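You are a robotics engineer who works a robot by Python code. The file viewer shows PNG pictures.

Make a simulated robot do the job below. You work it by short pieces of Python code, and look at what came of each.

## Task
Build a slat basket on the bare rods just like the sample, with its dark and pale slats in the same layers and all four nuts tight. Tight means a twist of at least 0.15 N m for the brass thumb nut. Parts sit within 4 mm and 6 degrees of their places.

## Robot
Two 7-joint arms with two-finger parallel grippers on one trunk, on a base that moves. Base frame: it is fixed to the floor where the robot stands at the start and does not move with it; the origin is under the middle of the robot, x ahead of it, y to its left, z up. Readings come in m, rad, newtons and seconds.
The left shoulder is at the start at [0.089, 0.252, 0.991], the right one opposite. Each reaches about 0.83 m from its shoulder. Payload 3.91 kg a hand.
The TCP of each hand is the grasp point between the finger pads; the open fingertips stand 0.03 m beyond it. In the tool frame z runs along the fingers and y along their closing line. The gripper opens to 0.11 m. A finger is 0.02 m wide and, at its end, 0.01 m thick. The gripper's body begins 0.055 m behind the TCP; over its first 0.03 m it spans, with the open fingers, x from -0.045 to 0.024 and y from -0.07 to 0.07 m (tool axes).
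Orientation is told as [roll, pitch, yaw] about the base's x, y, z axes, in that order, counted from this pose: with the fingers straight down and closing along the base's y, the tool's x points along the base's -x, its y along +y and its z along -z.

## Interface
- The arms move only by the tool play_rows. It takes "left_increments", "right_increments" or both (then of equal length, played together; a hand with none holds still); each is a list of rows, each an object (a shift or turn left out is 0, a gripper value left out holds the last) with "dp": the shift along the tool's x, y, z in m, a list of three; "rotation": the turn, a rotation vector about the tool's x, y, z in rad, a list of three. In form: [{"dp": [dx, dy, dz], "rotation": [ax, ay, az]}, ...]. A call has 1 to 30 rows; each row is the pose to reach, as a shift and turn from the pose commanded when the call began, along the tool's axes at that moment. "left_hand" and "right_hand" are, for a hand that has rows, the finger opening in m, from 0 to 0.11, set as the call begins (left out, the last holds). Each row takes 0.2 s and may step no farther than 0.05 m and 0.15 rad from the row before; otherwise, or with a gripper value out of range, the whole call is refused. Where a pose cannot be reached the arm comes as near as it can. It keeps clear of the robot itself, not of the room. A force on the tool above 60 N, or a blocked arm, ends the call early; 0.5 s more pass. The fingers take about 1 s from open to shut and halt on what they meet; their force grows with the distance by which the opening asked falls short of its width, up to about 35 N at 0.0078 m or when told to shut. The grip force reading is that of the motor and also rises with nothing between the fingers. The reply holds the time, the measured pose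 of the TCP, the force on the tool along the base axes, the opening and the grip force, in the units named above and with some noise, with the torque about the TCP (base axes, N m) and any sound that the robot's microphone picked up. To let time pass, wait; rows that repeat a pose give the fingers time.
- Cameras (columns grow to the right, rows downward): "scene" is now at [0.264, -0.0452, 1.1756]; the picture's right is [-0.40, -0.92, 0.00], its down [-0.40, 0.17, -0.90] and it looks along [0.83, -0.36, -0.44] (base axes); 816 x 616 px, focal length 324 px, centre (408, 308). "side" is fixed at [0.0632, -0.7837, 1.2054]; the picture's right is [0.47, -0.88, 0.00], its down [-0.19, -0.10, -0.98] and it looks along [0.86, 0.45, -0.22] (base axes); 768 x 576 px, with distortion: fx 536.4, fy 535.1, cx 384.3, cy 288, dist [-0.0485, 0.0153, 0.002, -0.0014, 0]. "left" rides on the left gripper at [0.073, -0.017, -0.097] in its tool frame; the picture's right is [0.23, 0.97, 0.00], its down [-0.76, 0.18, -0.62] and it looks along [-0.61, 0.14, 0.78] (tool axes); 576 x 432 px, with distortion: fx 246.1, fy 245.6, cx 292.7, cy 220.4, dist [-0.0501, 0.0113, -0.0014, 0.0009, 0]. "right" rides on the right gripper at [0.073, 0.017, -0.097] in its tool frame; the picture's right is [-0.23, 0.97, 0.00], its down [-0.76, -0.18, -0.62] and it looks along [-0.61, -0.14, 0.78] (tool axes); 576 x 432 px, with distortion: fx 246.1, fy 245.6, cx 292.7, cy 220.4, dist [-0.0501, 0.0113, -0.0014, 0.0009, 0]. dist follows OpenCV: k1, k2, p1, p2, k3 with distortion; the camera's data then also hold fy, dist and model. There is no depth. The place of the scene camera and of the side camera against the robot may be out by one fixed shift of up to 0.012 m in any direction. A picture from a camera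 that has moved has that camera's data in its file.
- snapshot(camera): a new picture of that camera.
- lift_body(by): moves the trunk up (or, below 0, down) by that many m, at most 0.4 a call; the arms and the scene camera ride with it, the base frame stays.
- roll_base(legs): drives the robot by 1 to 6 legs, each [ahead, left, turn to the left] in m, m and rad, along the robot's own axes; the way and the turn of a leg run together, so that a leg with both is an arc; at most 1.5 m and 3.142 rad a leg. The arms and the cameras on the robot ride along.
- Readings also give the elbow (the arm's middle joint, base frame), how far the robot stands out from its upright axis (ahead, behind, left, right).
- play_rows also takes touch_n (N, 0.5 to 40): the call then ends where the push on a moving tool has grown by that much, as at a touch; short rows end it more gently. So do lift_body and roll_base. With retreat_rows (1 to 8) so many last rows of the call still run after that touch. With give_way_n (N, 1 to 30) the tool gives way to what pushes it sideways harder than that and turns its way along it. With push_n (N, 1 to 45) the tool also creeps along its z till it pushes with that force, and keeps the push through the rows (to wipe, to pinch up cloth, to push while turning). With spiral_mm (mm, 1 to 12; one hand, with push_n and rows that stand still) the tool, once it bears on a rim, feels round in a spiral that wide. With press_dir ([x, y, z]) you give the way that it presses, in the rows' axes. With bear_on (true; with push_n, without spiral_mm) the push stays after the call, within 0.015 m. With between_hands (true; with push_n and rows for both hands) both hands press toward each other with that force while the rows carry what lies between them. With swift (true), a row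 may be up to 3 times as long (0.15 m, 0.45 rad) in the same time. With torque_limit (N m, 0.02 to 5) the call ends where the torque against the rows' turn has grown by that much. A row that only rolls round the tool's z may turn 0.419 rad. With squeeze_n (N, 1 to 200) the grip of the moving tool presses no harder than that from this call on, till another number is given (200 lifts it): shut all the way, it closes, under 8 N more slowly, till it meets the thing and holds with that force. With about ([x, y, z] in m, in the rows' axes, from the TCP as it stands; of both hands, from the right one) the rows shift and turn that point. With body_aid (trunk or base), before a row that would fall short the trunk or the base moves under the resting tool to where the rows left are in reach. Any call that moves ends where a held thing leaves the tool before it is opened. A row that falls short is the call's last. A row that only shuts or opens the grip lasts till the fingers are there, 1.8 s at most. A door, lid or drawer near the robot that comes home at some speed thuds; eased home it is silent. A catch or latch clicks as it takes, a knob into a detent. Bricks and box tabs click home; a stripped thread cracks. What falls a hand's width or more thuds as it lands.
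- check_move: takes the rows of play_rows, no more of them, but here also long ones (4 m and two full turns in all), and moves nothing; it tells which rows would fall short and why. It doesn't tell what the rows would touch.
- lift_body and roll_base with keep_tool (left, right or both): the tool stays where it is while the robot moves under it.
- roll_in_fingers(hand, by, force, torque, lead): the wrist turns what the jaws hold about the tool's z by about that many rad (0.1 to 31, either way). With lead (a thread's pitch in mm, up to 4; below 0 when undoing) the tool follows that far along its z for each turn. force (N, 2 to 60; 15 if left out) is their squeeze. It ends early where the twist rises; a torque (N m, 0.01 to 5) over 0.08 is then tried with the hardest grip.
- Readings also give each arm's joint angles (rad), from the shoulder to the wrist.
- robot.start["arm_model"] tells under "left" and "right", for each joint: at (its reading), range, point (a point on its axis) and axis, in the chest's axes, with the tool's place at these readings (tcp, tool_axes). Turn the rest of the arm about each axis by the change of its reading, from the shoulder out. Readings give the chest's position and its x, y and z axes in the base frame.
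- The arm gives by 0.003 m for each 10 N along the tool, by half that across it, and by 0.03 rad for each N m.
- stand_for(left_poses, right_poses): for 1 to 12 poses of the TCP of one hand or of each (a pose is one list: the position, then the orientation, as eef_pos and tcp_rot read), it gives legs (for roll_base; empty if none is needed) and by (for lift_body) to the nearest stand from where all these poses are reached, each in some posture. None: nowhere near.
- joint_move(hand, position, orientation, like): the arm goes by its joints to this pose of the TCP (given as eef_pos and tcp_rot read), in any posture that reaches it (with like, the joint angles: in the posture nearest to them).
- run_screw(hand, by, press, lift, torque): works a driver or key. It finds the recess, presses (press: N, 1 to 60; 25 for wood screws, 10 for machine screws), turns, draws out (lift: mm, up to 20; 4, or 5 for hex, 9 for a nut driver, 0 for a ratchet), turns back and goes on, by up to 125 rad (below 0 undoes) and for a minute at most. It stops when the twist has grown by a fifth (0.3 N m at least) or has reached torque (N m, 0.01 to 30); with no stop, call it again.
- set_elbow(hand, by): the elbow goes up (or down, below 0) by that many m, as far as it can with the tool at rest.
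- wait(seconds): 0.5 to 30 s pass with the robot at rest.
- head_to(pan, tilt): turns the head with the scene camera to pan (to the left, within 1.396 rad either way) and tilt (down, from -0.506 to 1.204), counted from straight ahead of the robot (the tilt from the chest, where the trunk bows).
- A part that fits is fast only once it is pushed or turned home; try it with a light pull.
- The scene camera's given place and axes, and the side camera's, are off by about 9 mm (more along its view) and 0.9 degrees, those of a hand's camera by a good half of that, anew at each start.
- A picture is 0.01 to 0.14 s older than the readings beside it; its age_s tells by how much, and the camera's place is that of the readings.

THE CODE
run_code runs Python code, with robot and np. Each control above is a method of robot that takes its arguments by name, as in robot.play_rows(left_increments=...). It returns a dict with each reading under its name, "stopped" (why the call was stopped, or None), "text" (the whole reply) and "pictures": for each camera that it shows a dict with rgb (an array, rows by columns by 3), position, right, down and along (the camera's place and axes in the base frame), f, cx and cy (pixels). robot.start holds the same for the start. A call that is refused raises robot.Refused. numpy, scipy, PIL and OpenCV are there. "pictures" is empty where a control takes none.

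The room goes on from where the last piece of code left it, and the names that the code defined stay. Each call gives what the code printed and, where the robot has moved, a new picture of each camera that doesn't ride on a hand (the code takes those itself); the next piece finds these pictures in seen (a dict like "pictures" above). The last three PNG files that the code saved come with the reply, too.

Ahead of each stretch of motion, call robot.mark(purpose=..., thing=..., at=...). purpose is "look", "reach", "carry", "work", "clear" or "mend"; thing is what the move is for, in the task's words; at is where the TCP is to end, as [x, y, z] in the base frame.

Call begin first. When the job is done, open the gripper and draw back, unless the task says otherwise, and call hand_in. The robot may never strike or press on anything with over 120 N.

Request:
begin()

```text
The code runs in /workdir/runs/start0.
clock: 0.0
left_eef_pos: [0.4903, -0.0029, 1.0641]
left_tcp_rot: [-0.001, -0.001, 0.001]
left_force: [0.4, -0.2, -0.4]
left_moment: [0.03, 0.04, -0.02]
left_gripper_width: 0.11
left_grasp_force: 0.1
left_joint angles: [2.555, 0.103, -1.225, 1.319, -1.297, 2.011, -1.801]
left_elbow: [0.3996, 0.2584, 1.1145]
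right_eef_pos: [0.3459, -0.3227, 1.0297]
right_tcp_rot: [-0.001, 0.001, 0.0]
right_force: [-0.7, -0.4, 0.1]
right_moment: [0.02, -0.02, 0.01]
right_gripper_width: 0.1101
right_grasp_force: 0.1
right_joint angles: [0.642, 2.142, 0.527, 2.178, 2.334, -1.618, 0.78]
right_elbow: [0.1105, -0.5226, 1.1833]
trunk travel left (down, up): [-0.25, 0.264]
robot x, y, heading: [0.003, 0.0019, -0.004]
stands out: [0.536, 0.321, 0.332, 0.604]
chest position: [0.0732, 0.0014, 1.0035]
chest axes: [[0.8068, 0.0, -0.5908], [0.0, 1.0, 0.0], [0.5908, 0.0, 0.8068]]
head pan, tilt: [-0.407, 0.452]
at 0 s; pictures: scene, side
```

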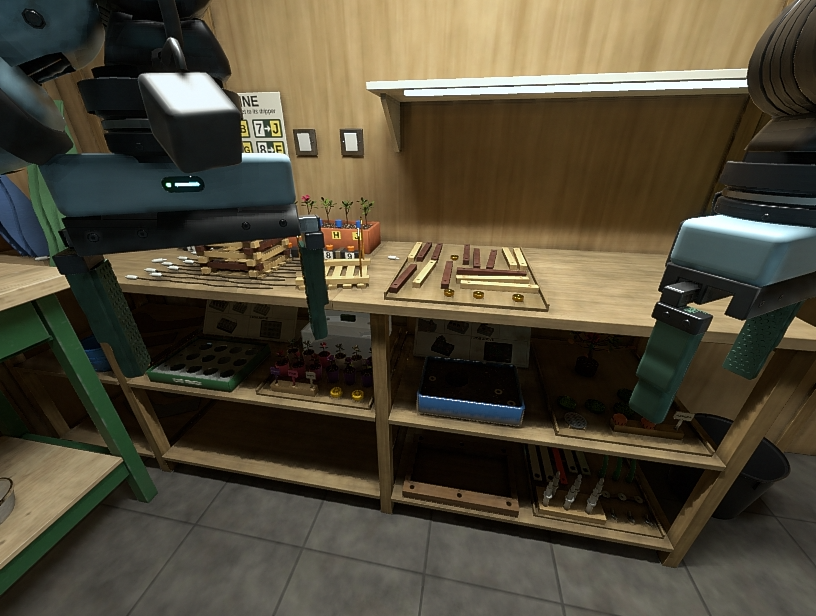

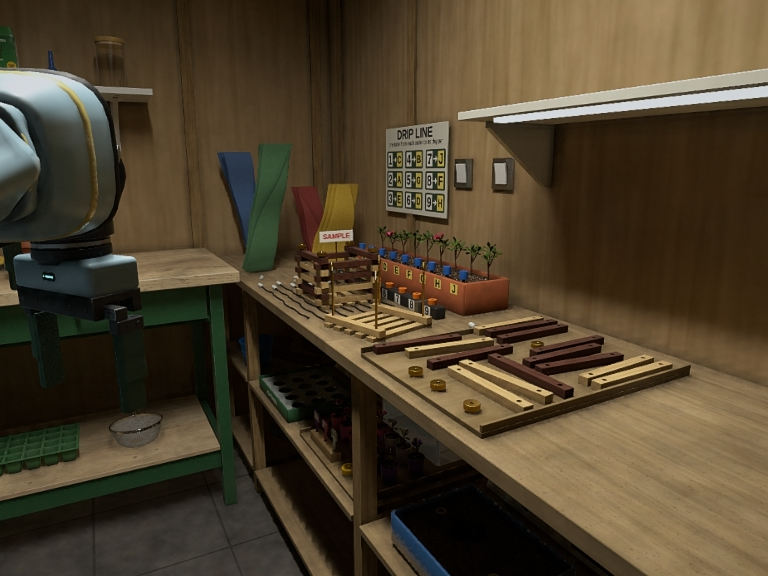

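```python
from PIL import Image
import cv2, json
print(robot.start.keys())
for k,v in robot.start.items():
    if k not in('pictures','text'): print(k, v)
for k,p in robot.start['pictures'].items():
    print(k,{a:b for a,b in p.items() if a!='rgb'})
def crop(p,box,s,name):
    im=Image.fromarray(p['rgb'] if isinstance(p,dict) else p).crop(box)
    im=im.resize((int(im.width*s),int(im.height*s)),Image.BICUBIC); im.save(name); return im
P=robot.start['pictures']
crop(P['side'],(270,210,470,360),6,'a.png')
crop(P['side'],(340,290,720,450),4,'b.png')
crop(P['scene'],(160,190,580,340),3.5,'c.png')
```

```text
dict_keys(['stopped', 'text', 'clock', 'left_eef_pos', 'left_tcp_rot', 'left_force', 'left_moment', 'left_gripper_width', 'left_grasp_force', 'left_joint angles', 'left_elbow', 'right_eef_pos', 'right_tcp_rot', 'right_force', 'right_moment', 'right_gripper_width', 'right_grasp_force', 'right_joint angles', 'right_elbow', 'trunk travel left (down, up)', 'robot x, y, heading', 'stands out', 'chest position', 'chest axes', 'head pan, tilt', 'pictures', 'arm_model'])
stopped None
clock 0.0
left_eef_pos [0.4903, -0.0029, 1.0641]
left_tcp_rot [-0.001, -0.001, 0.001]
left_force [0.4, -0.2, -0.4]
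left_moment [0.03, 0.04, -0.02]
left_gripper_width 0.11
left_grasp_force 0.1
left_joint angles [2.555, 0.103, -1.225, 1.319, -1.297, 2.011, -1.801]
left_elbow [0.3996, 0.2584, 1.1145]
right_eef_pos [0.3459, -0.3227, 1.0297]
right_tcp_rot [-0.001, 0.001, 0.0]
right_force [-0.7, -0.4, 0.1]
right_moment [0.02, -0.02, 0.01]
right_gripper_width 0.1101
right_grasp_force 0.1
right_joint angles [0.642, 2.142, 0.527, 2.178, 2.334, -1.618, 0.78]
right_elbow [0.1105, -0.5226, 1.1833]
trunk travel left (down, up) [-0.25, 0.264]
robot x, y, heading [0.003, 0.0019, -0.004]
stands out [0.536, 0.321, 0.332, 0.604]
chest position [0.0732, 0.0014, 1.0035]
chest axes [[0.8068, 0.0, -0.5908], [0.0, 1.0, 0.0], [0.5908, 0.0, 0.8068]]
head pan, tilt [-0.407, 0.452]
arm_model {'left': {'at': [2.55464, 0.10367, -1.22574, 1.3186, -1.2973, 2.00992, -1.80188], 'range': [[-1.15192, 2.96706], [-0.40143, 2.56563], [-2.56563, 2.56563], [0.03491, 2.51327], [-2.86234, 2.86234], [-2.00713, 2.00713], [-3.00197, 3.00197]], 'point': [[0.02, 0.182, 0.0], [0.02, 0.252, 0.0], [0.075, 0.2623, 0.0827], [0.1965, 0.2584, 0.2837], [0.206, 0.1818, 0.3516], [0.1887, -0.0022, 0.449], [0.2212, -0.0022, 0.4047]], 'axis': [[0.0, -1.0, 0.0], [-0.8326, 0.0, 0.5538], [-0.5509, -0.1035, -0.8282], [0.803, -0.3364, -0.4921], [0.083, 0.8806, -0.4665], [0.7852, 0.2305, 0.5747], [-0.5907, 0.0003, 0.8069]], 'slides': [False, False, False, False, False, False, False], 'tcp': [0.3009, -0.0022, 0.2957], 'tool_axes': [[-0.8069, -0.0015, -0.5907], [-0.001, 1.0, -0.0012], [0.5907, -0.0003, -0.8069]]}, 'right': {'at': [0.64211, 2.14187, 0.52779, 2.1773, 2.33368, -1.61722, 0.78051], 'range': [[-1.15192, 2.96706], [-0.40143, 2.56563], [-2.56563, 2.56563], [0.03491, 2.51327], [-2.86234, 2.86234], [-2.00713, 2.00713], [-3.00197, 3.00197]], 'point':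 [[0.02, -0.182, 0.0], [0.02, -0.252, 0.0], [-0.0123, -0.336, 0.0432], [-0.0746, -0.5238, 0.1698], [-0.0215, -0.4708, 0.24], [0.0922, -0.3239, 0.3355], [0.1247, -0.3239, 0.2912]], 'axis': [[0.0, -1.0, 0.0], [-0.8008, 0.0, -0.5989], [-0.3237, -0.8413, 0.4329], [-0.8386, 0.467, 0.2805], [0.5446, 0.7032, 0.4571], [0.5677, -0.7102, 0.4163], [0.5914, 0.0001, -0.8064]], 'slides': [False, False, False, False, False, False, False], 'tcp': [0.2046, -0.3238, 0.1823], 'tool_axes': [[-0.8064, -0.0006, -0.5914], [-0.0005, 1.0, -0.0002], [0.5914, 0.0001, -0.8064]]}}
scene {'position': array([ 0.264 , -0.0452,  1.1756]), 'right': array([-0.3961, -0.9182,  0.    ]), 'down': array([-0.4009,  0.1729, -0.8997]), 'along': array([ 0.8261, -0.3564, -0.4366]), 'f': 323.7, 'cx': 408.0, 'cy': 308.0, 'age_s': 0.035}
right {'position': array([ 0.271 , -0.3059,  1.1261]), 'right': array([ 0.2264,  0.9741, -0.    ]), 'down': array([ 0.7616, -0.1769,  0.6234]), 'along': array([ 0.6072, -0.1412, -0.7819]), 'f': 246.1, 'cx': 292.7, 'cy': 220.4, 'fy': 245.6, 'dist': array([-0.0501,  0.0113, -0.0014,  0.0009,  0.    ]), 'model': 'radial', 'age_s': 0.023}
left {'position': array([ 0.4172, -0.0193,  1.1627]), 'right': array([-2.290e-01,  9.734e-01,  5.000e-04]), 'down': array([0.7619, 0.1789, 0.6226]), 'along': array([ 0.6059,  0.143 , -0.7826]), 'f': 246.1, 'cx': 292.7, 'cy': 220.4, 'fy': 245.6, 'dist': array([-0.0501,  0.0113, -0.0014,  0.0009,  0.    ]), 'model': 'radial', 'age_s': 0.033}
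side {'position': array([ 0.0632, -0.7837,  1.2054]), 'right': array([ 0.4657, -0.8849,  0.    ]), 'down': array([-0.1907, -0.1003, -0.9765]), 'along': array([ 0.8641,  0.4548, -0.2155]), 'f': 536.4, 'cx': 384.3, 'cy': 288.0, 'fy': 535.1, 'dist': array([-0.0485,  0.0153,  0.002 , -0.0014,  0.    ]), 'model': 'radial', 'age_s': 0.032}
at 0 s; pictures: a.png, b.png, c.png
```

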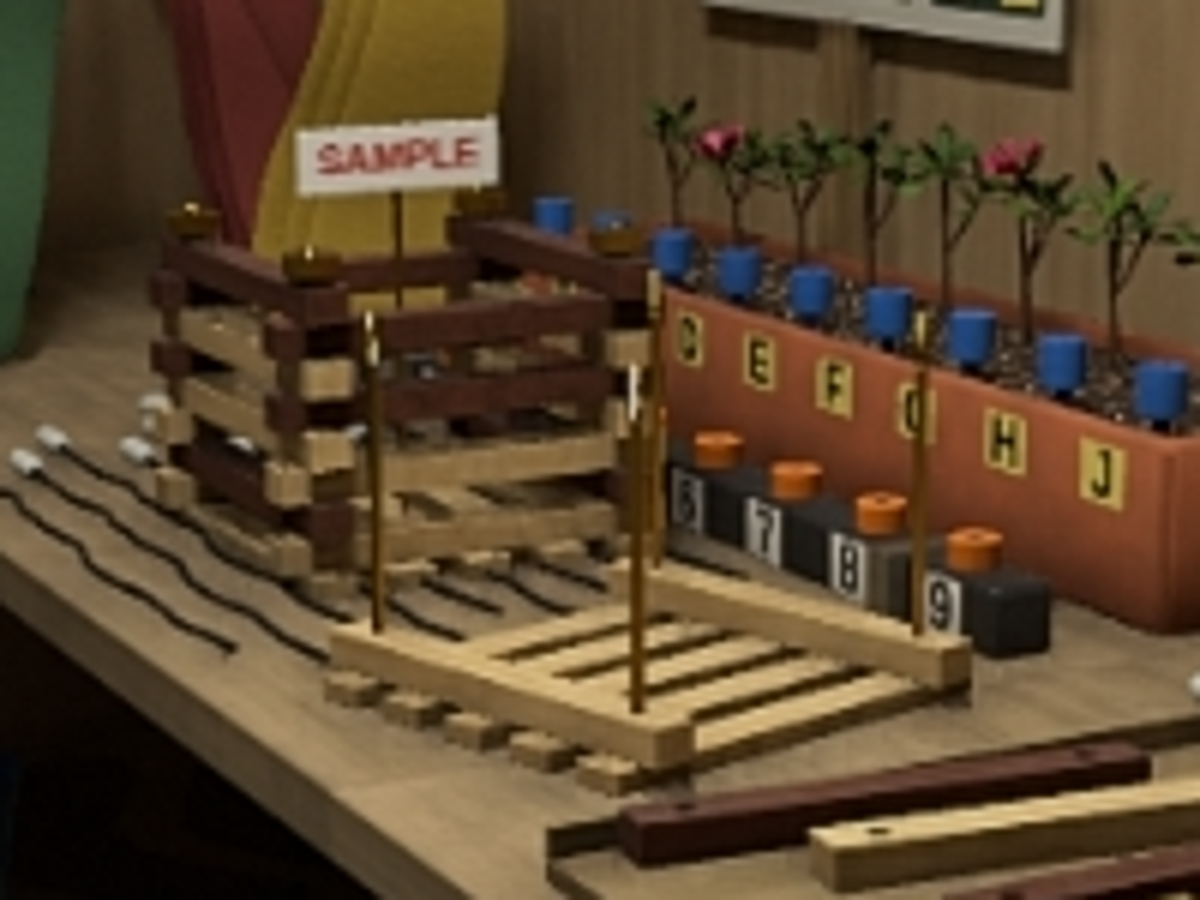

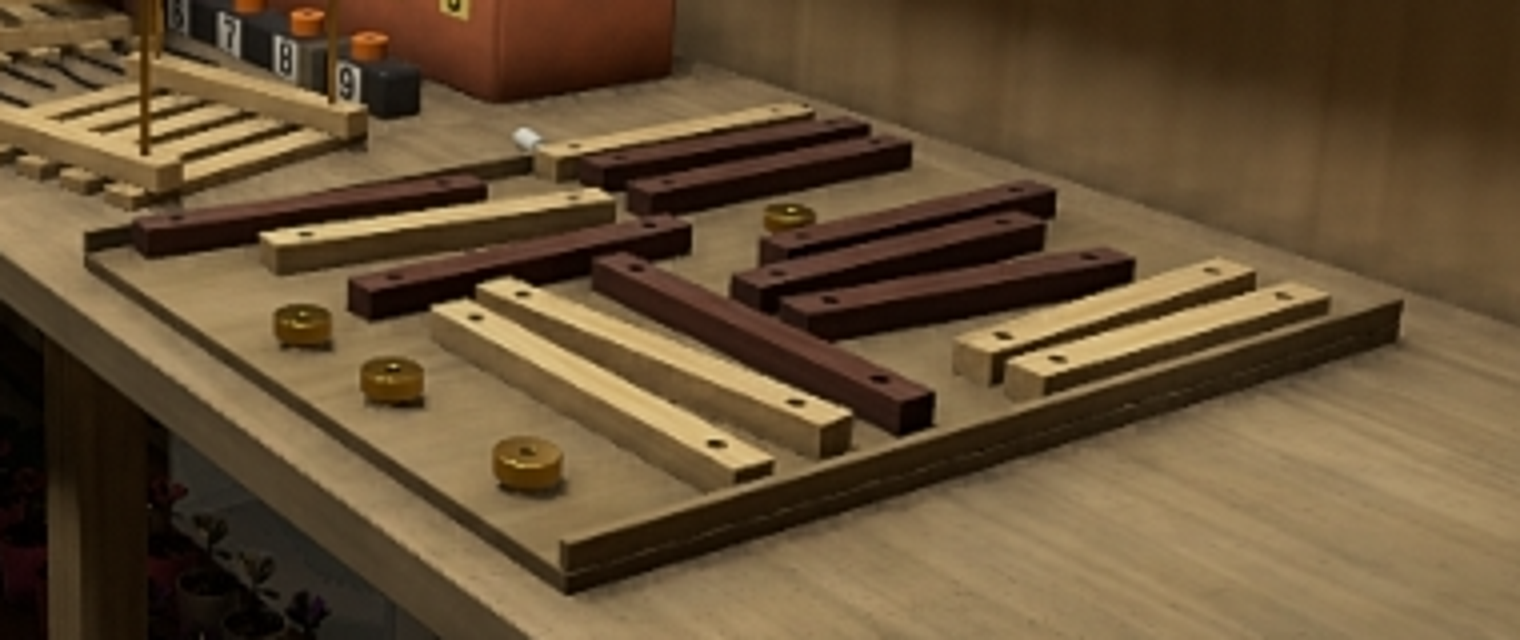

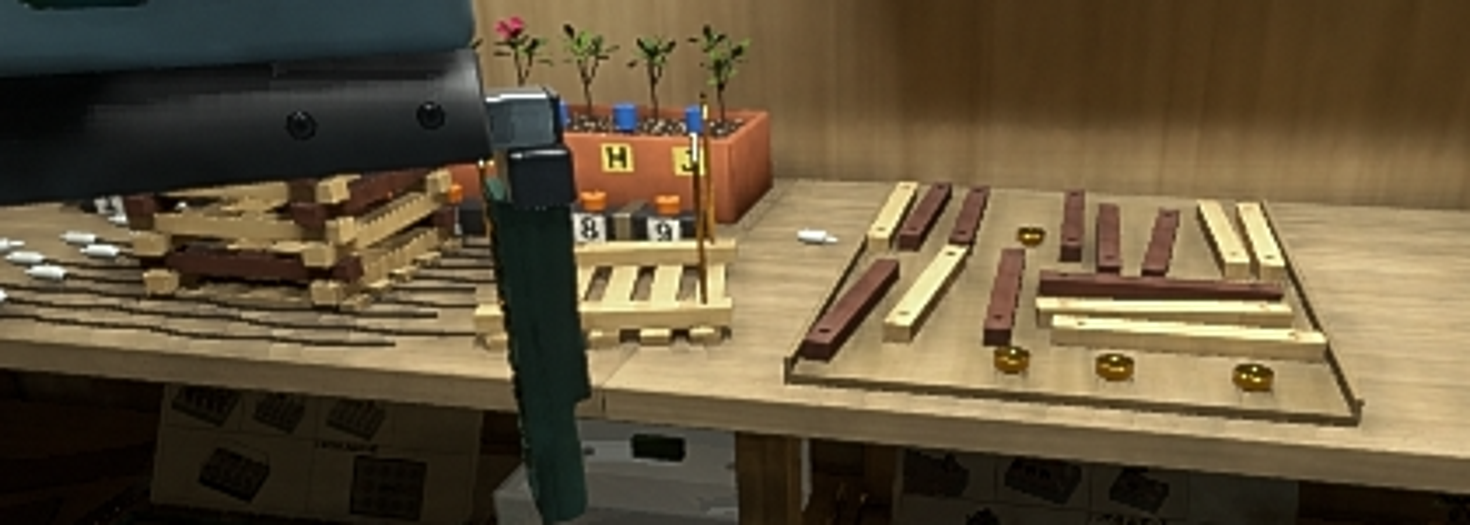

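```python
from scipy.spatial.transform import Rotation as Rot
def Kof(p): return np.array([[p['f'],0,p['cx']],[0,p.get('fy',p['f']),p['cy']],[0,0,1.]])
def Dof(p): return np.array(p.get('dist',np.zeros(5)),float)
def Rof(p): return np.array([p['right'],p['down'],p['along']],float)
def ray(p,uv):
    uv=np.array(uv,float).reshape(-1,1,2)
    n=cv2.undistortPointsIter(uv,Kof(p),Dof(p),None,None,(3,50,1e-9)).reshape(-1,2)
    d=np.c_[n,np.ones(len(n))]@Rof(p)
    d/=np.linalg.norm(d,axis=1)[:,None]
    return d[0] if len(d)==1 else d
def proj(p,X):
    X=np.array(X,float).reshape(-1,3)
    c=(X-p['position'])@Rof(p).T
    uv,_=cv2.projectPoints(c,np.zeros(3),np.zeros(3),Kof(p),Dof(p))
    uv=uv.reshape(-1,2)
    return uv[0] if len(uv)==1 else uv
def onz(p,uv,z):
    d=ray(p,uv); o=np.array(p['position'])
    t=(z-o[2])/d[...,2]
    return o+d*np.asarray(t)[...,None]
def tri(obs):
    A=np.zeros((3,3));b=np.zeros(3)
    for p,uv in obs:
        d=ray(p,uv);M=np.eye(3)-np.outer(d,d);A+=M;b+=M@p['position']
    X=np.linalg.solve(A,b)
    return X,[np.round(proj(p,X)-uv,1) for p,uv in obs]
np.set_printoptions(precision=4,suppress=True,linewidth=160)
sd=lambda x,y:(340+x/4,290+y/4)
sa=lambda x,y:(270+x/6,210+y/6)
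sc=lambda x,y:(160+x/3.5,190+y/3.5)
for n,a,b in [('nut1',sd(303,315),sc(1011,353)),('nut2',sd(393,370),sc(1114,360)),('nut3',sd(527,452),sc(1253,371)),('nut4',sd(790,210),sc(1031,232)),('traycorner',sd(567,590),sc(1357,423)),('traycorner',sd(86,265),sc(787,382)),
   ('rod base NR',sa(637,710),sc(703,302)),('rod top NR',sa(634,367),sc(695,135)),('rod base FR',sa(917,632),sc(711,243)),('rod top FR',sa(922,312),sc(704,95))]:
    print(n,tri([(P['side'],a),(P['scene'],b)]))
crop(P['left'],(0,0,576,432),2,'a.png');crop(P['right'],(0,0,576,432),2,'b.png')
crop(P['side'],(285,225,395,320),11,'c.png')
```

```text
nut1 (array([ 0.8798, -0.4182,  0.8684]), [array([ 0.8, -3.4]), array([0.3, 2.5])])
nut2 (array([ 0.842 , -0.4763,  0.8678]), [array([ 0.9, -3.8]), array([0.3, 2.7])])
nut3 (array([ 0.7915, -0.5514,  0.8673]), [array([ 1., -4.]), array([0.3, 2.7])])
nut4 (array([ 1.1226, -0.5779,  0.8689]), [array([ 0.3, -2.2]), array([0.1, 1.5])])
traycorner (array([ 0.7315, -0.5876,  0.8482]), [array([ 1.3, -4.9]), array([0.5, 3.1])])
traycorner (array([ 0.9358, -0.275 ,  0.8496]), [array([ 0.7, -2.7]), array([0.3, 2.3])])
rod base NR (array([ 1.0451, -0.2482,  0.8746]), [array([ 0.5, -2.6]), array([0.3, 2.2])])
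rod top NR (array([ 1.0405, -0.2493,  1.0008]), [array([ 0.2, -2.1]), array([0.2, 1.9])])
rod base FR (array([ 1.1872, -0.2957,  0.8746]), [array([ 0.3, -2. ]), array([0.2, 1.6])])
rod top FR (array([ 1.1839, -0.2966,  1.0018]), [array([ 0.1, -1.6]), array([0.2, 1.4])])
at 0 s; pictures: a.png, b.png, c.png
```

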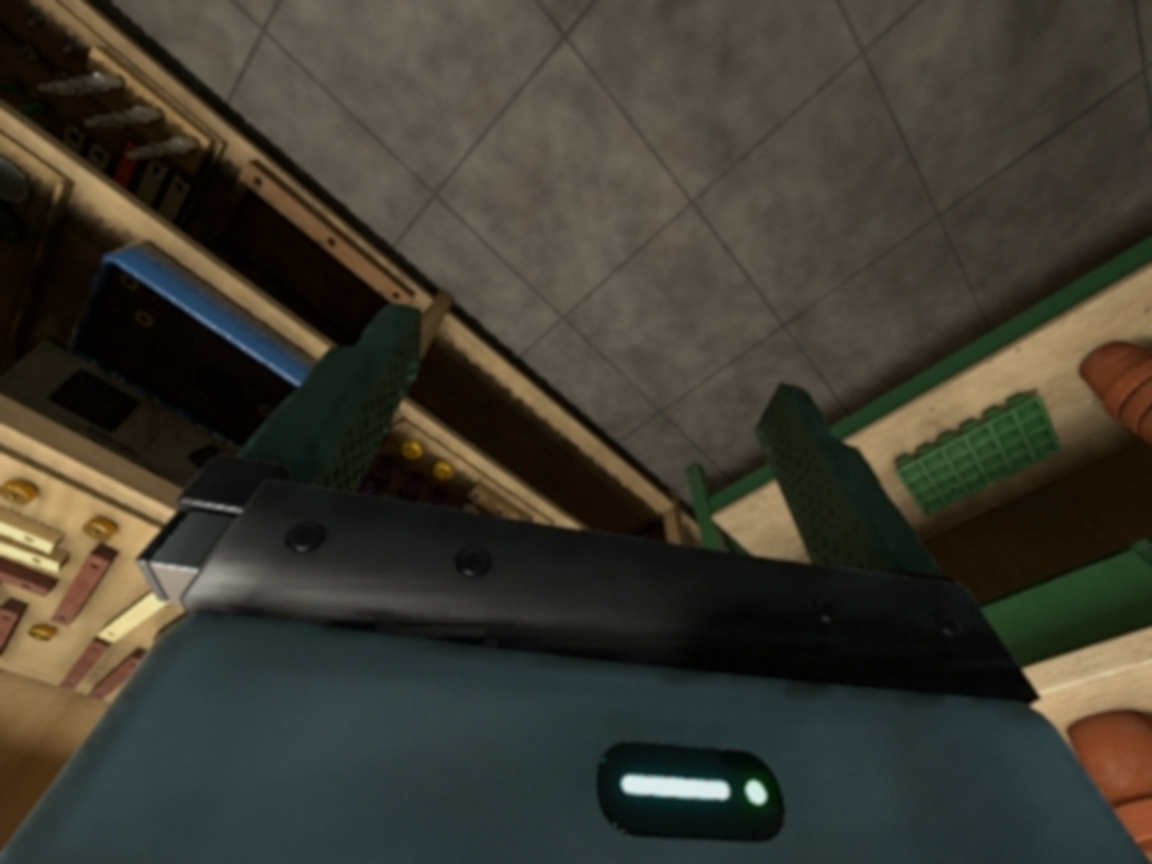

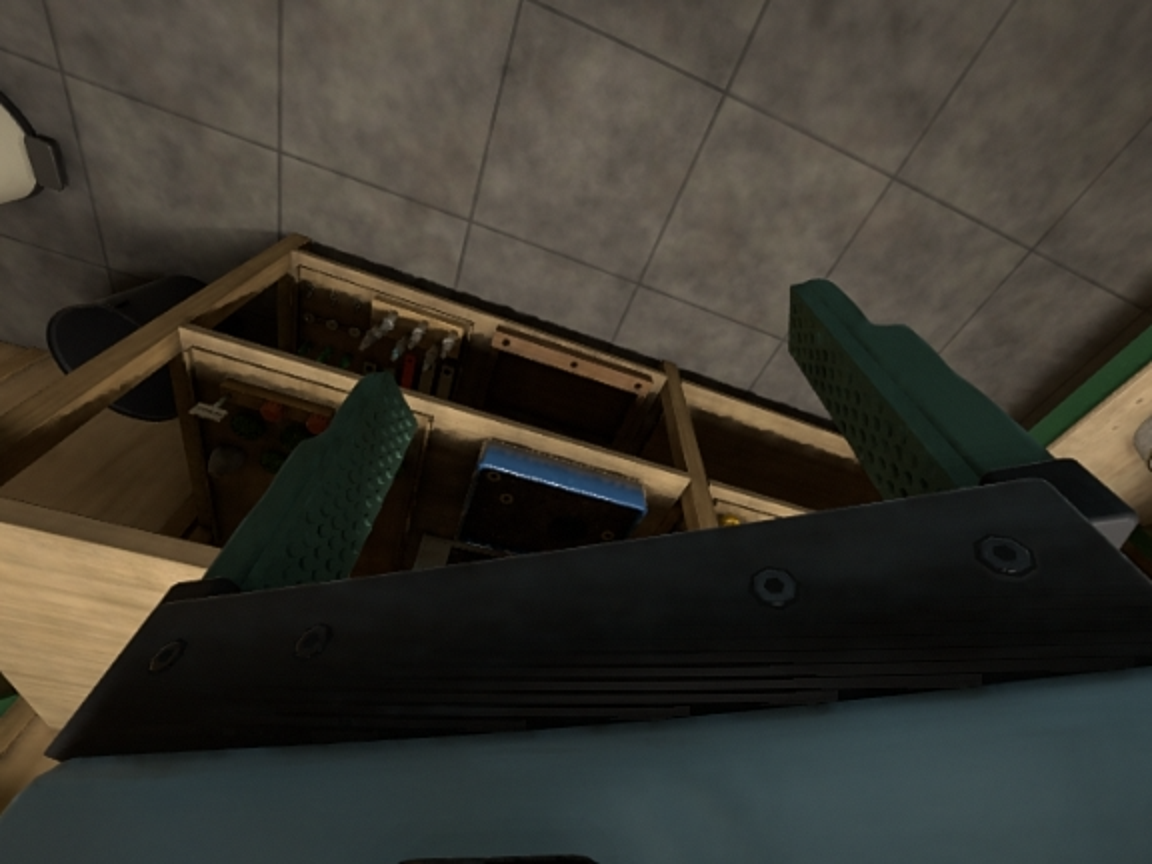

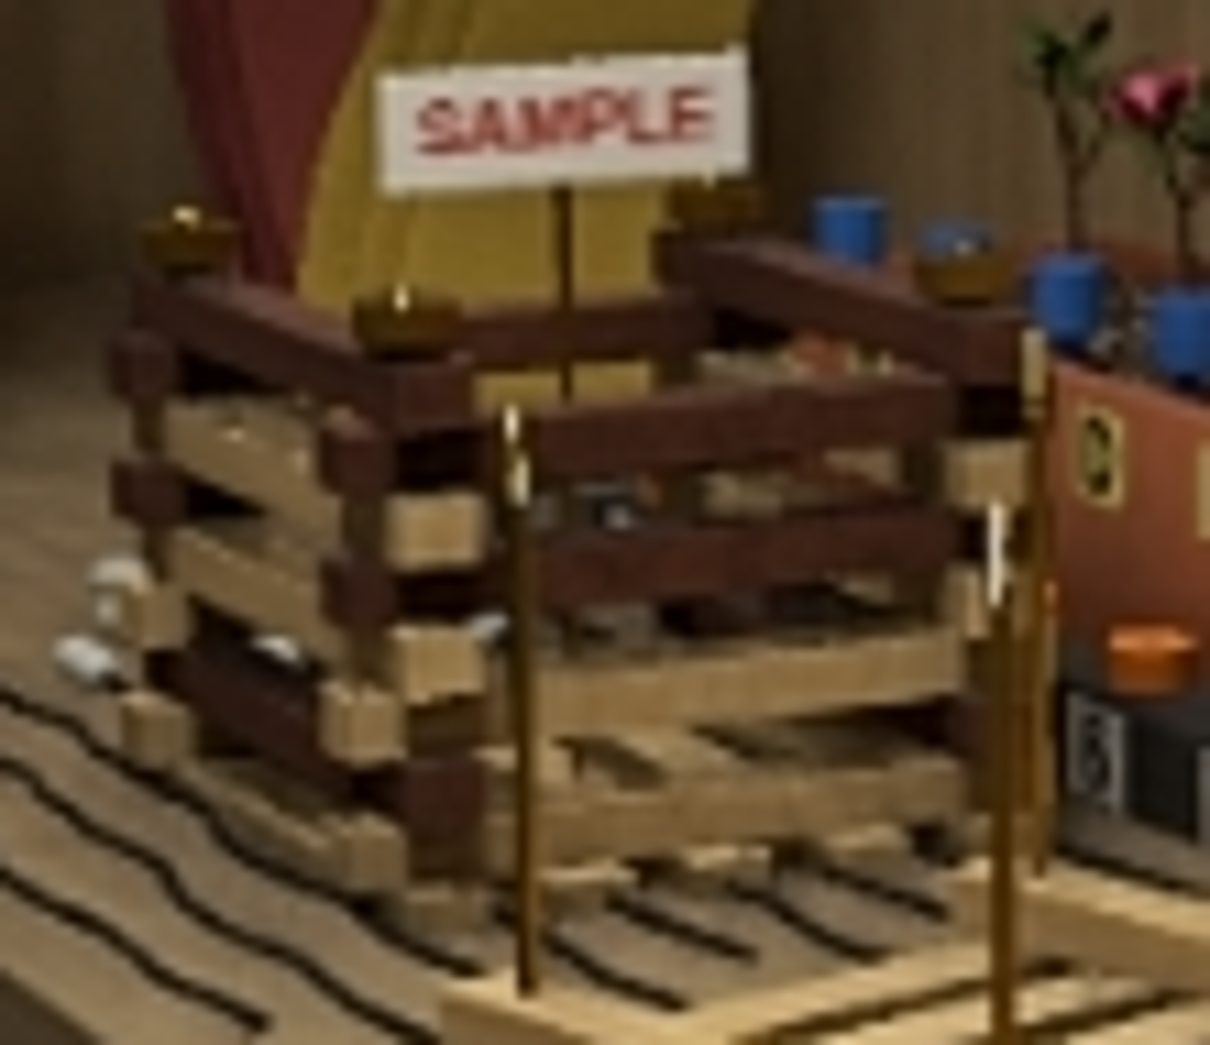

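```python
th=-0.579
nB=np.array([np.cos(th),np.sin(th),0]);lB=np.array([-np.sin(th),np.cos(th),0])
uvz=lambda X:np.array([np.dot(X,nB),np.dot(X,lB),np.asarray(X)[...,2]]).T
S=P['scene'];D=P['side']
for n,uv,z in [('bench front',(385,307),.848),('bench front',(600,330),.848),('bench front',(150,286),.848),('bench back',(600,252),.848),('bench back',(400,242),.848),('leg',(387,512),0),('leg',(672,566),0),('green leg',(150,502),0),
  ('tray FR',sc(1265,205),.86),('tray FL',sc(898,185),.86)]:
    print(n,uvz(onz(S,uv,z)))
for n,uv,z in [('bench front',(500,470),.848),('bench front',(300,322),.848),('green leg',(229,503),0),('planter corner',sd(497,100),.848),('planter back',sd(672,76),.848),('sample near corner',sa(310,595),.848),('sample left',sa(175,520),.848)]:
    print(n,uvz(onz(D,uv,z)))
print('green corner',uvz(tri([(S,(66,272)),(D,(238,271))])[0]),tri([(S,(66,272)),(D,(238,271))]))
print('shelf corner',uvz(tri([(S,(366,83)),(D,(458,112))])[0]))
print('plant J top',uvz(tri([(S,sc(722,30)),(D,(492,243))])[0]))
for n,a,b in [('rod base NR',sa(637,710),sc(703,302)),('rod base FR',sa(917,632),sc(711,243))]:
    print(n,uvz(tri([(D,a),(S,b)])[0]))
for n,a in [('NL',sa(377,630)),('FL',sa(657,565)),('NR',sa(637,710)),('FR',sa(917,632))]:
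    print(n,uvz(onz(D,a,0.877)),onz(D,a,0.877))
# top view of the tray
def topview(p,u0,u1,v0,v1,z,s=2000):
    us=np.arange(u1,u0,-1/s);vs=np.arange(v1,v0,-1/s)
    V,U=np.meshgrid(vs,us)
    X=U[...,None]*nB+V[...,None]*lB+np.array([0,0,z])
    c=(X-p['position'])@Rof(p).T
    x=c[...,0]/c[...,2];y=c[...,1]/c[...,2];k=Dof(p);r2=x*x+y*y
    rad=1+k[0]*r2+k[1]*r2*r2
    xd=x*rad+2*k[2]*x*y+k[3]*(r2+2*x*x);yd=y*rad+k[2]*(r2+2*y*y)+2*k[3]*x*y
    mx=xd*p['f']+p['cx'];my=yd*p.get('fy',p['f'])+p['cy']
    bad=(c[...,2]<0.01)|(r2>4);mx[bad]=-10
    return cv2.remap(p['rgb'],mx.astype('f4'),my.astype('f4'),cv2.INTER_CUBIC)
Image.fromarray(topview(D,0.85,1.45,-0.15,0.65,0.867,1600)).save('a.png')
Image.fromarray(topview(S,0.85,1.45,-0.15,0.65,0.867,1600)).save('b.png')
```

```text
bench front [0.907  0.2757 0.848 ]
bench front [ 0.8766 -0.1802  0.848 ]
bench front [0.9259 0.9304 0.848 ]
bench back [ 1.4843 -0.3805  0.848 ]
bench back [1.5009 0.3568 0.848 ]
leg [0.9536 0.3065 0.    ]
leg [ 0.9417 -0.6162  0.    ]
green leg [0.839 1.184 0.   ]
tray FR [ 1.4379 -0.1001  0.86  ]
tray FL [1.453  0.2828 0.86  ]
bench front [ 0.8905 -0.1769  0.848 ]
bench front [0.9071 0.5607 0.848 ]
green leg [0.8311 1.1922 0.    ]
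planter corner [1.291  0.4199 0.848 ]
planter back [1.4287 0.4116 0.848 ]
sample near corner [0.9996 0.6484 0.848 ]
sample left [0.9978 0.8121 0.848 ]
green corner [0.9143 1.1743 0.8745] (array([1.4078, 0.4826, 0.8745]), [array([0.3, 0.9]), array([ 0.1, -0.7])])
shelf corner [1.2325 0.3895 1.3351]
plant J top [1.4037 0.4573 1.0216]
rod base NR [1.0106 0.3641 0.8746]
rod base FR [1.1555 0.4021 0.8746]
NL [0.9596 0.4833 0.877 ] [ 1.0677 -0.1205  0.877 ]
FL [1.1029 0.5209 0.877 ] [ 1.2082 -0.1675  0.877 ]
NR [0.9966 0.3404 0.877 ] [ 1.0205 -0.2604  0.877 ]
FR [1.1399 0.3797 0.877 ] [ 1.1618 -0.306   0.877 ]
at 0 s; pictures: a.png, b.png
```

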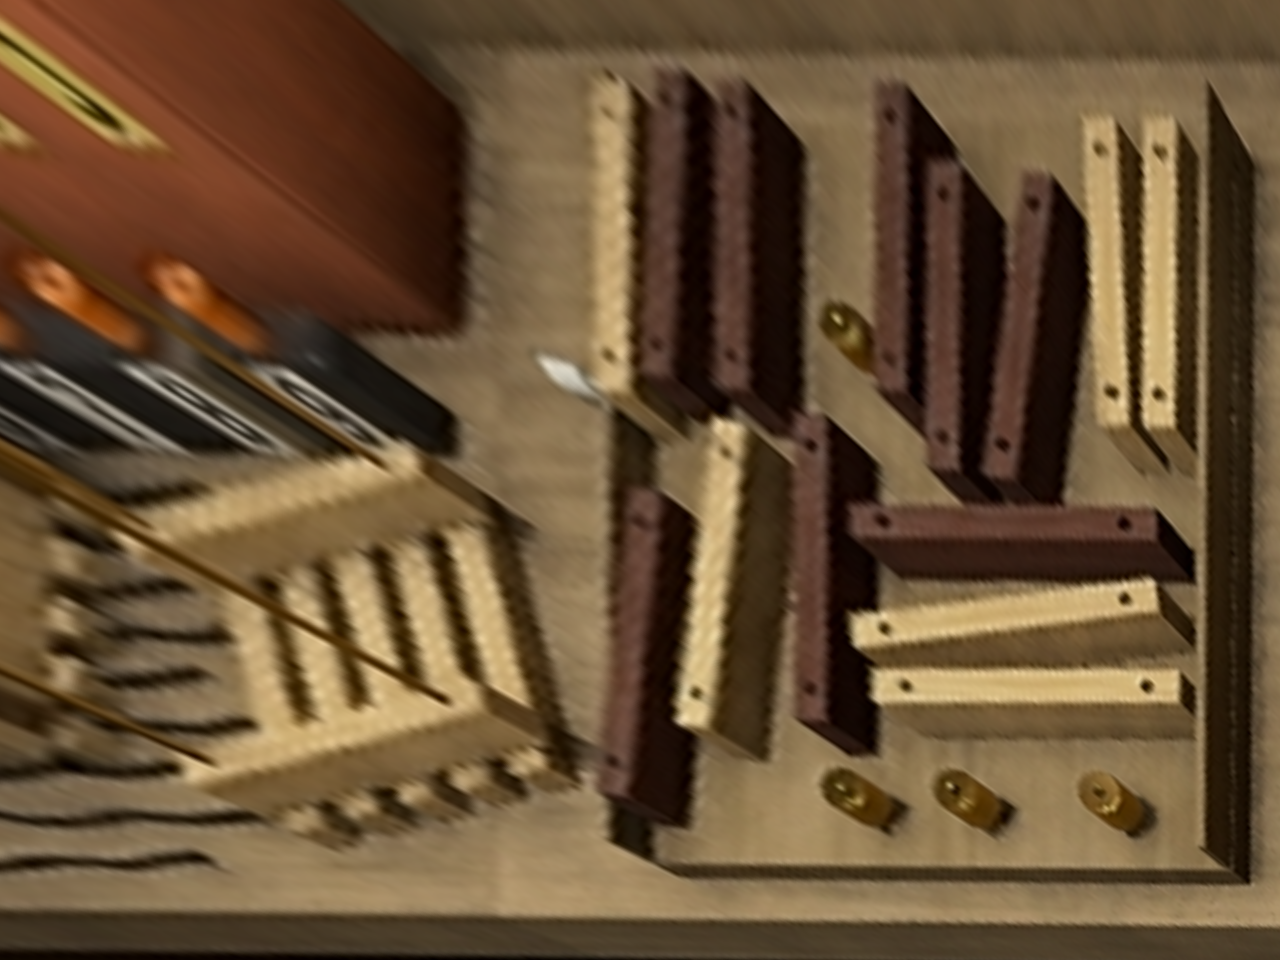

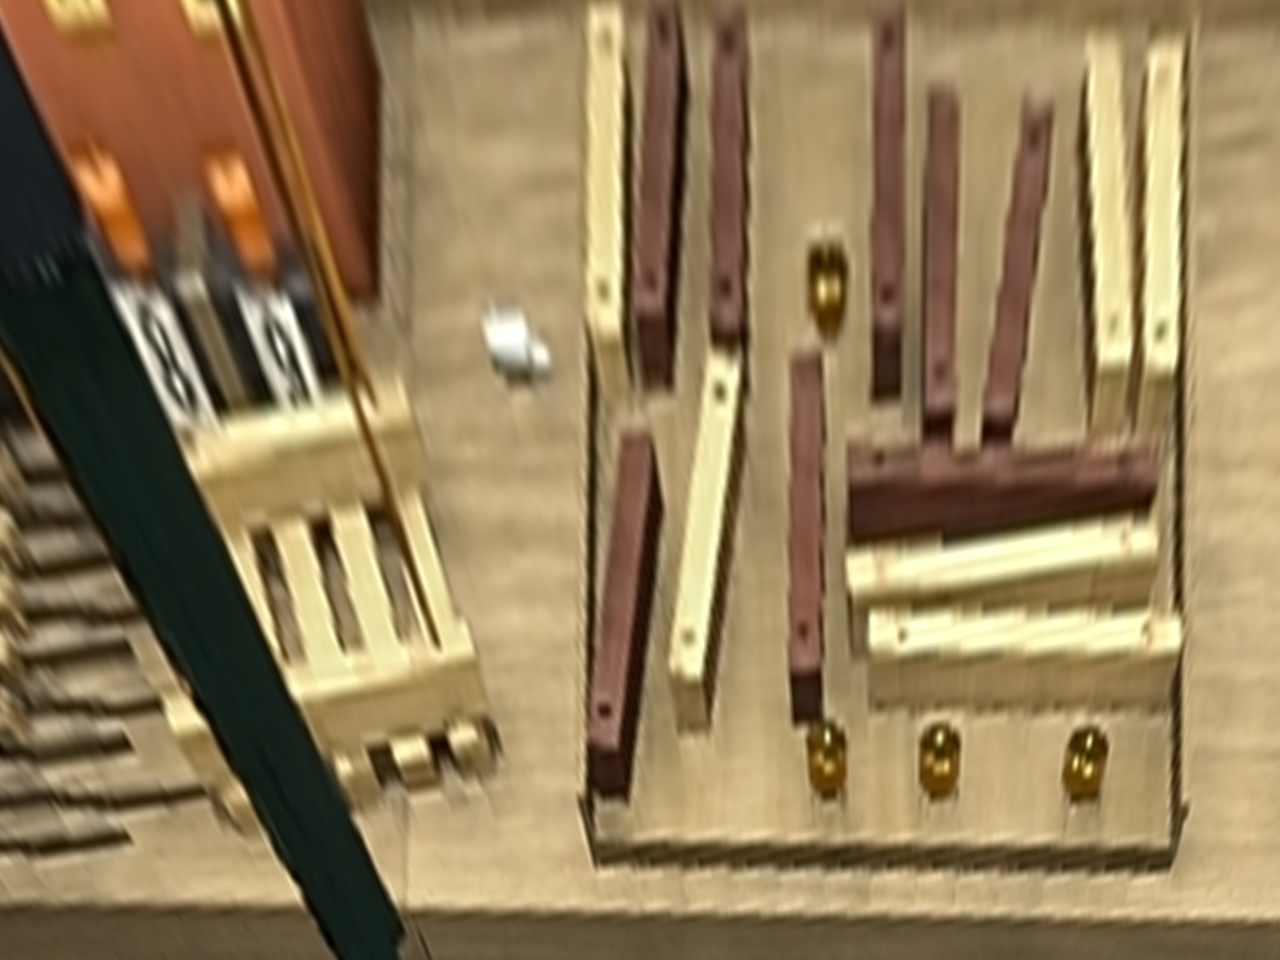

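```python
R0=np.diag([-1.,1,-1])
def Rtool(rpy): return Rot.from_euler('xyz',rpy).as_matrix()@R0
def rpy_of(R): return Rot.from_matrix(R@R0.T).as_euler('xyz')
W=lambda u,v,z:u*nB+v*lB+np.array([0,0,z])
def pose(u,v,z,yaw,pitch=0): return list(W(u,v,z))+[0,pitch,th+yaw]
ps=[pose(1.31,0.27,.885,0),pose(1.29,-0.075,.885,0),pose(1.03,-0.0,.885,1.57),pose(1.03,0.50,.92,.26),pose(1.12,0.45,1.04,.26+1.57),pose(1.12,0.45,.92,.26+1.57),pose(0.98,0.41,.92,.26+1.57),pose(1.07,0.36,.92,.26)]
for sub in (ps,ps[:2],ps[2:],ps[:1]):
    r=robot.stand_for(right_poses=sub); print({k:v for k,v in r.items() if k!='pictures'})
```

```text
{'stopped': None, 'text': 'legs: [[0.675, -0.075, 0.0]]\nby: 0.1', 'legs': [[0.675, -0.075, 0.0]], 'by': 0.1}
{'stopped': None, 'text': 'legs: [[0.6, -0.15, 0.0], [0.0, 0.0, 0.262]]\nby: 0.0', 'legs': [[0.6, -0.15, 0.0], [0.0, 0.0, 0.262]], 'by': 0.0}
{'stopped': None, 'text': 'legs: [[0.675, 0.0, 0.0]]\nby: 0.0', 'legs': [[0.675, 0.0, 0.0]], 'by': 0.0}
{'stopped': None, 'text': 'legs: [[0.675, -0.075, 0.0]]\nby: 0.0', 'legs': [[0.675, -0.075, 0.0]], 'by': 0.0}
at 0 s; pictures: scene, side
```

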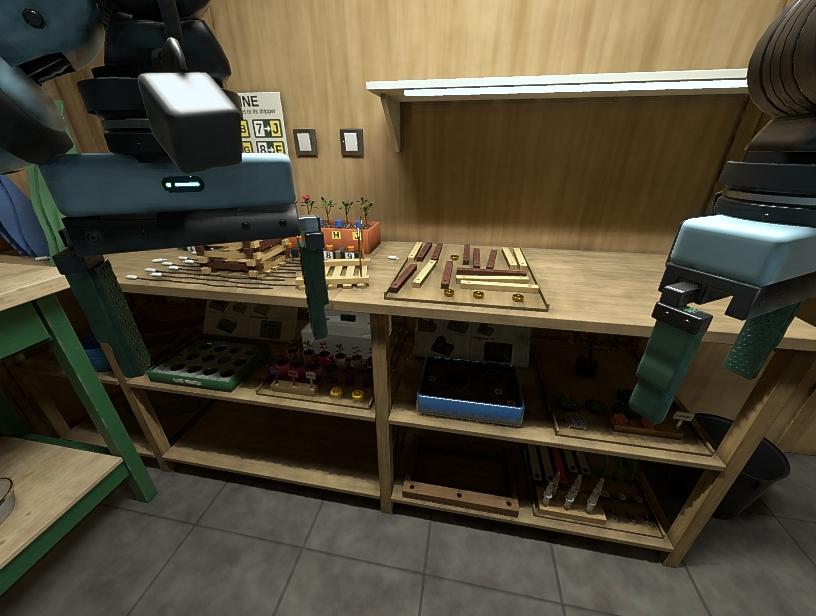

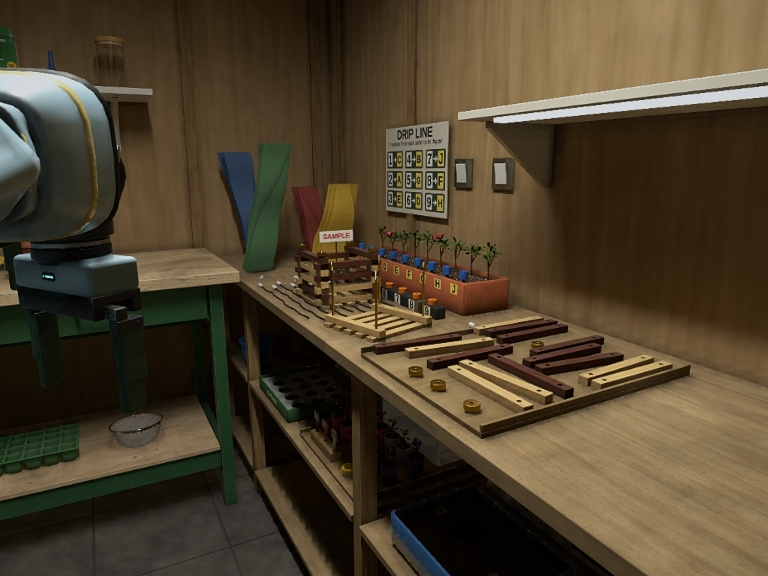

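```python
for u in (1.35,1.40,1.45,1.5,1.6):
    r=robot.stand_for(right_poses=[pose(u,0.1,.885,0)]); 
    L=r.get('legs'); print(u,r['text'].replace('\n',' '), None if not L else uvz(np.array([L[0][0],L[0][1],0])))
AM=robot.start['arm_model']
def fk_chest(hand,q,full=False):
    m=AM[hand];R=np.eye(3);t=np.zeros(3);ax=[];pt=[]
    for i in range(7):
        a=np.array(m['axis'][i]);a/=np.linalg.norm(a);p=np.array(m['point'][i])
        ax.append(R@a);pt.append(R@p+t)
        Ri=Rot.from_rotvec(a*(q[i]-m['at'][i])).as_matrix()
        t=R@(p-Ri@p)+t;R=R@Ri
    P_=R@np.array(m['tcp'])+t;Rt=R@np.array(m['tool_axes']).T
    return (P_,Rt,np.array(ax),np.array(pt)) if full else (P_,Rt)
Cax=np.array(robot.start['chest axes']).T;Cp=np.array(robot.start['chest position'])
for h in('left','right'):
    p,R=fk_chest(h,AM[h]['at']);print(Cax@p+Cp,rpy_of(Cax@R))
```

```text
1.35 legs: [[0.675, -0.075, 0.0], [0.0, 0.0, 0.262]] by: 0.0 [0.606  0.3066 0.    ]
1.4 legs: [[0.525, -0.3, 0.0], [0.0, 0.0, 0.524]] by: 0.0 [0.6036 0.0362 0.    ]
1.45 legs: [[0.525, -0.3, 0.0], [0.0, 0.0, 0.524]] by: 0.0 [0.6036 0.0362 0.    ]
1.5 legs: None by: None None
1.6 legs: None by: None None
[ 0.4907 -0.0008  1.0643] [-0.0003  0.0001  0.0015]
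[ 0.346  -0.3224  1.0297] [ 0.0001 -0.0007  0.0006]
at 0 s; pictures: scene, side
```

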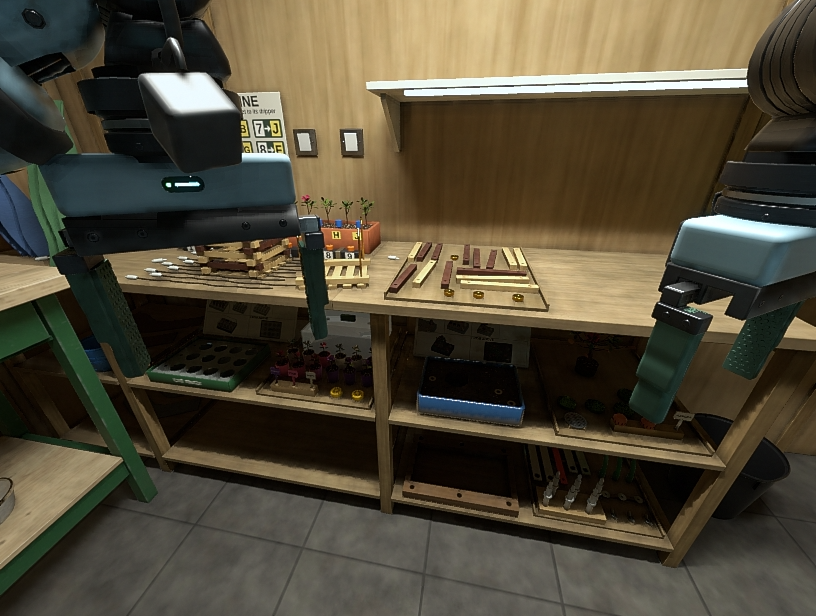

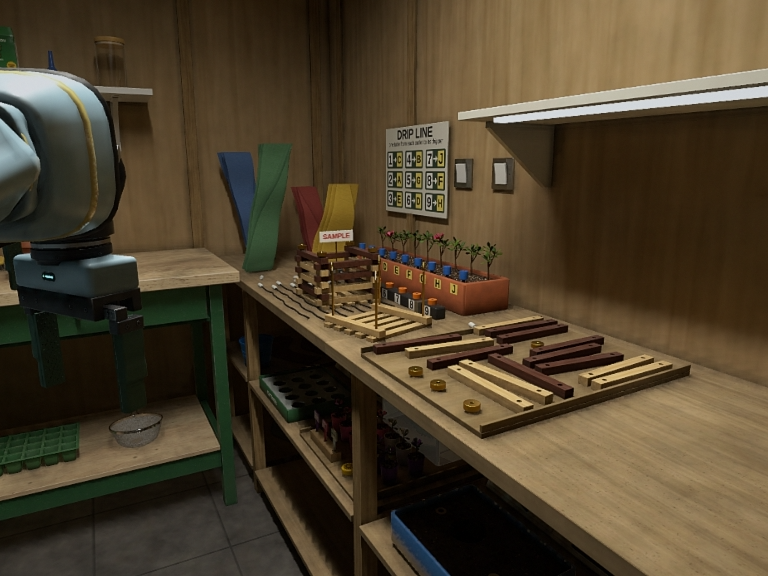

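```python
def rv2m(a,t):
    K=np.array([[0,-a[2],a[1]],[a[2],0,-a[0]],[-a[1],a[0],0]]);return np.eye(3)+np.sin(t)*K+(1-np.cos(t))*K@K
_M={h:dict(ax=np.array(AM[h]['axis'])/np.linalg.norm(AM[h]['axis'],axis=1)[:,None],pt=np.array(AM[h]['point']),at=np.array(AM[h]['at']),tcp=np.array(AM[h]['tcp']),T=np.array(AM[h]['tool_axes']).T,rng=np.array(AM[h]['range'])) for h in AM}
def fkc(h,q):
    m=_M[h];R=np.eye(3);t=np.zeros(3);ax=np.zeros((7,3));pt=np.zeros((7,3))
    for i in range(7):
        a=m['ax'][i];p=m['pt'][i];ax[i]=R@a;pt[i]=R@p+t
        Ri=rv2m(a,q[i]-m['at'][i]);t=R@(p-Ri@p)+t;R=R@Ri
    return R@m['tcp']+t,R@m['T'],ax,pt
def logR(R):
    v=np.array([R[2,1]-R[1,2],R[0,2]-R[2,0],R[1,0]-R[0,1]])/2;s=np.linalg.norm(v);c=(np.trace(R)-1)/2
    return v if s<1e-9 else v/s*np.arctan2(s,c)
def ikc(h,p,R,q0,it=40,opt=True):
    q=np.array(q0,float);lo,hi=_M[h]['rng'].T
    for k in range(it):
        pp,RR,ax,pt=fkc(h,q);e=np.r_[p-pp,0.3*logR(R@RR.T)]
        J=np.vstack([np.cross(ax,pp-pt).T,0.3*ax.T]);Ji=J.T@np.linalg.inv(J@J.T+1e-4*np.eye(6))
        dq=Ji@e
        if opt and k<it-6:
            g=np.exp(-(q-lo)/.3)-np.exp(-(hi-q)/.3);dq+=(np.eye(7)-Ji@J)@g*0.3
        dq*=min(1,0.4/max(1e-9,abs(dq).max()));q=np.clip(q+dq,lo,hi)
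    return q,np.linalg.norm(e),np.minimum(q-lo,hi-q)
def chest_for(u,v,hd,by):
    Rz=Rot.from_euler('z',hd).as_matrix()
    return W(u,v,0)+Rz@np.array([0.0702,0,1.0035+by]),Rz@Cax
def toChest(C,ps):
    c,A=C;return A.T@(np.array(ps[:3])-c),A.T@Rtool(ps[3:])
tests={'farL':pose(1.31,0.27,.885,0),'farR':pose(1.29,-0.075,.885,0),'farLhi':pose(1.31,0.27,1.0,0),'acr':pose(1.03,-0.0,.885,1.57),'nearM':pose(1.10,0.145,.885,0),'L':pose(1.03,0.50,.905,.26),'Lhi':pose(1.03,0.50,1.05,.26),'Fhi':pose(1.12,0.45,1.05,.26+1.57),'F':pose(1.12,0.45,.92,.26+1.57),'N':pose(0.98,0.41,.92,.26+1.57),'Nhi':pose(0.98,0.41,1.05,.26+1.57),'R':pose(1.07,0.36,.905,.26),'nut':pose(.955,0.12,.885,0.5),'nutFL':pose(1.10,0.52,1.02,1)}
q0=np.array(AM['right']['at'])
res=[]
for u in(0.58,):
  for v in(0.25,0.32,0.39):
    for dh in(0,0.2,0.4):
      for by in(0.1,0.2):
        C=chest_for(u,v,th+dh,by);out={}
        for n,ps in tests.items():
            q,e,mg=ikc('right',*toChest(C,ps),q0,it=30)
            out[n]=(-e*10 if e>0.002 else mg.min(),int(mg.argmin())+1)
        w=sorted(out.items(),key=lambda a:a[1][0])[:4]
        print(u,v,dh,by,[(n,round(float(a),2),j) for n,(a,j) in w])
```

```text
0.58 0.25 0 0.1 [('nutFL', -5.01, 2), ('L', -4.7, 2), ('Lhi', -4.5, 2), ('F', -4.38, 2)]
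0.58 0.25 0 0.2 [('nutFL', -5.13, 2), ('L', -4.97, 2), ('Lhi', -4.61, 2), ('F', -4.59, 2)]
0.58 0.25 0.2 0.1 [('nutFL', -3.97, 2), ('L', -3.65, 2), ('Lhi', -3.53, 2), ('F', -3.19, 2)]
0.58 0.25 0.2 0.2 [('nutFL', -4.03, 2), ('L', -3.87, 2), ('Lhi', -3.58, 2), ('F', -3.37, 2)]
0.58 0.25 0.4 0.1 [('nutFL', -2.78, 2), ('L', -2.46, 2), ('Lhi', -2.44, 2), ('Fhi', -1.91, 2)]
0.58 0.25 0.4 0.2 [('nutFL', -2.78, 2), ('L', -2.65, 2), ('Lhi', -2.42, 2), ('F', -1.98, 2)]
0.58 0.32 0 0.1 [('nutFL', -4.2, 2), ('L', -3.83, 2), ('Lhi', -3.67, 2), ('F', -3.53, 2)]
0.58 0.32 0 0.2 [('nutFL', -4.29, 2), ('L', -4.07, 2), ('Lhi', -3.76, 2), ('F', -3.71, 2)]
0.58 0.32 0.2 0.1 [('nutFL', -3.09, 2), ('L', -2.73, 2), ('Lhi', -2.65, 2), ('Fhi', -2.29, 2)]
0.58 0.32 0.2 0.2 [('nutFL', -3.12, 2), ('L', -2.92, 2), ('Lhi', -2.68, 2), ('F', -2.41, 2)]
0.58 0.32 0.4 0.1 [('nutFL', -1.81, 2), ('Lhi', -1.51, 2), ('L', -1.5, 2), ('nut', -0.97, 4)]
0.58 0.32 0.4 0.2 [('nutFL', -1.79, 2), ('L', -1.66, 2), ('Lhi', -1.48, 2), ('F', -0.96, 2)]
0.58 0.39 0 0.1 [('nutFL', -3.37, 2), ('L', -2.95, 2), ('Lhi', -2.83, 2), ('farLhi', -2.76, 2)]
0.58 0.39 0 0.2 [('nutFL', -3.43, 2), ('L', -3.15, 2), ('farL', -2.95, 2), ('Lhi', -2.89, 2)]
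0.58 0.39 0.2 0.1 [('nutFL', -2.18, 2), ('L', -1.79, 2), ('Lhi', -1.75, 2), ('Fhi', -1.38, 2)]
0.58 0.39 0.2 0.2 [('nutFL', -2.18, 2), ('L', -1.95, 2), ('Lhi', -1.75, 2), ('F', -1.44, 2)]
0.58 0.39 0.4 0.1 [('nutFL', -0.84, 2), ('nut', -0.65, 4), ('Lhi', -0.59, 2), ('L', -0.57, 2)]
0.58 0.39 0.4 0.2 [('nutFL', -0.8, 2), ('L', -0.71, 2), ('Lhi', -0.55, 2), ('nut', -0.25, 4)]
at 0 s; pictures: none, as the robot has not moved
```

```python
rng=np.random.default_rng(0)
C=chest_for(0.58,0.32,th+0.2,0.15)
for n in('R','farR','N'):
    sols=[]
    for k in range(25):
        lo,hi=_M['right']['rng'].T
        q,e,mg=ikc('right',*toChest(C,tests[n]),rng.uniform(lo,hi),it=50)
        if e<0.002 and not any(np.abs(q-s).max()<0.3 for s in sols):
            sols.append(q);el=uvz(C[1]@fkc('right',q)[3][3]+C[0]);print(n,q.round(2),mg.min().round(2),el.round(2))
```

```text
R [ 2.2   0.4  -1.7   1.79 -1.61  1.44 -1.81] 0.57 [1.05 0.05 1.14]
R [ 2.14  0.4  -1.63  1.79  1.49 -1.5   1.33] 0.51 [1.05 0.05 1.12]
farR [-0.77  2.3   0.91  0.9   2.01 -1.24  0.14] 0.27 [ 0.99 -0.09  1.16]
farR [ 1.78  0.84 -0.89  0.9   1.14 -1.66  0.15] 0.35 [ 0.98 -0.09  1.06]
farR [ 2.08  0.91 -1.58  0.9   1.58 -1.44  0.19] 0.57 [ 0.99 -0.1   1.11]
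farR [1.93 0.07 1.26 0.9  1.99 1.65 2.43] 0.35 [1.04 0.1  1.06]
farR [2.13 0.05 1.67 0.9  1.57 1.45 2.39] 0.45 [1.05 0.11 1.11]
farR [ 2.17  0.05  1.77  0.9  -1.67 -1.4  -0.75] 0.46 [1.05 0.11 1.13]
N [ 2.23  0.23 -1.69  1.92  1.55 -1.46  0.06] 0.55 [1.05 0.11 1.15]
at 0 s; pictures: none, as the robot has not moved
```

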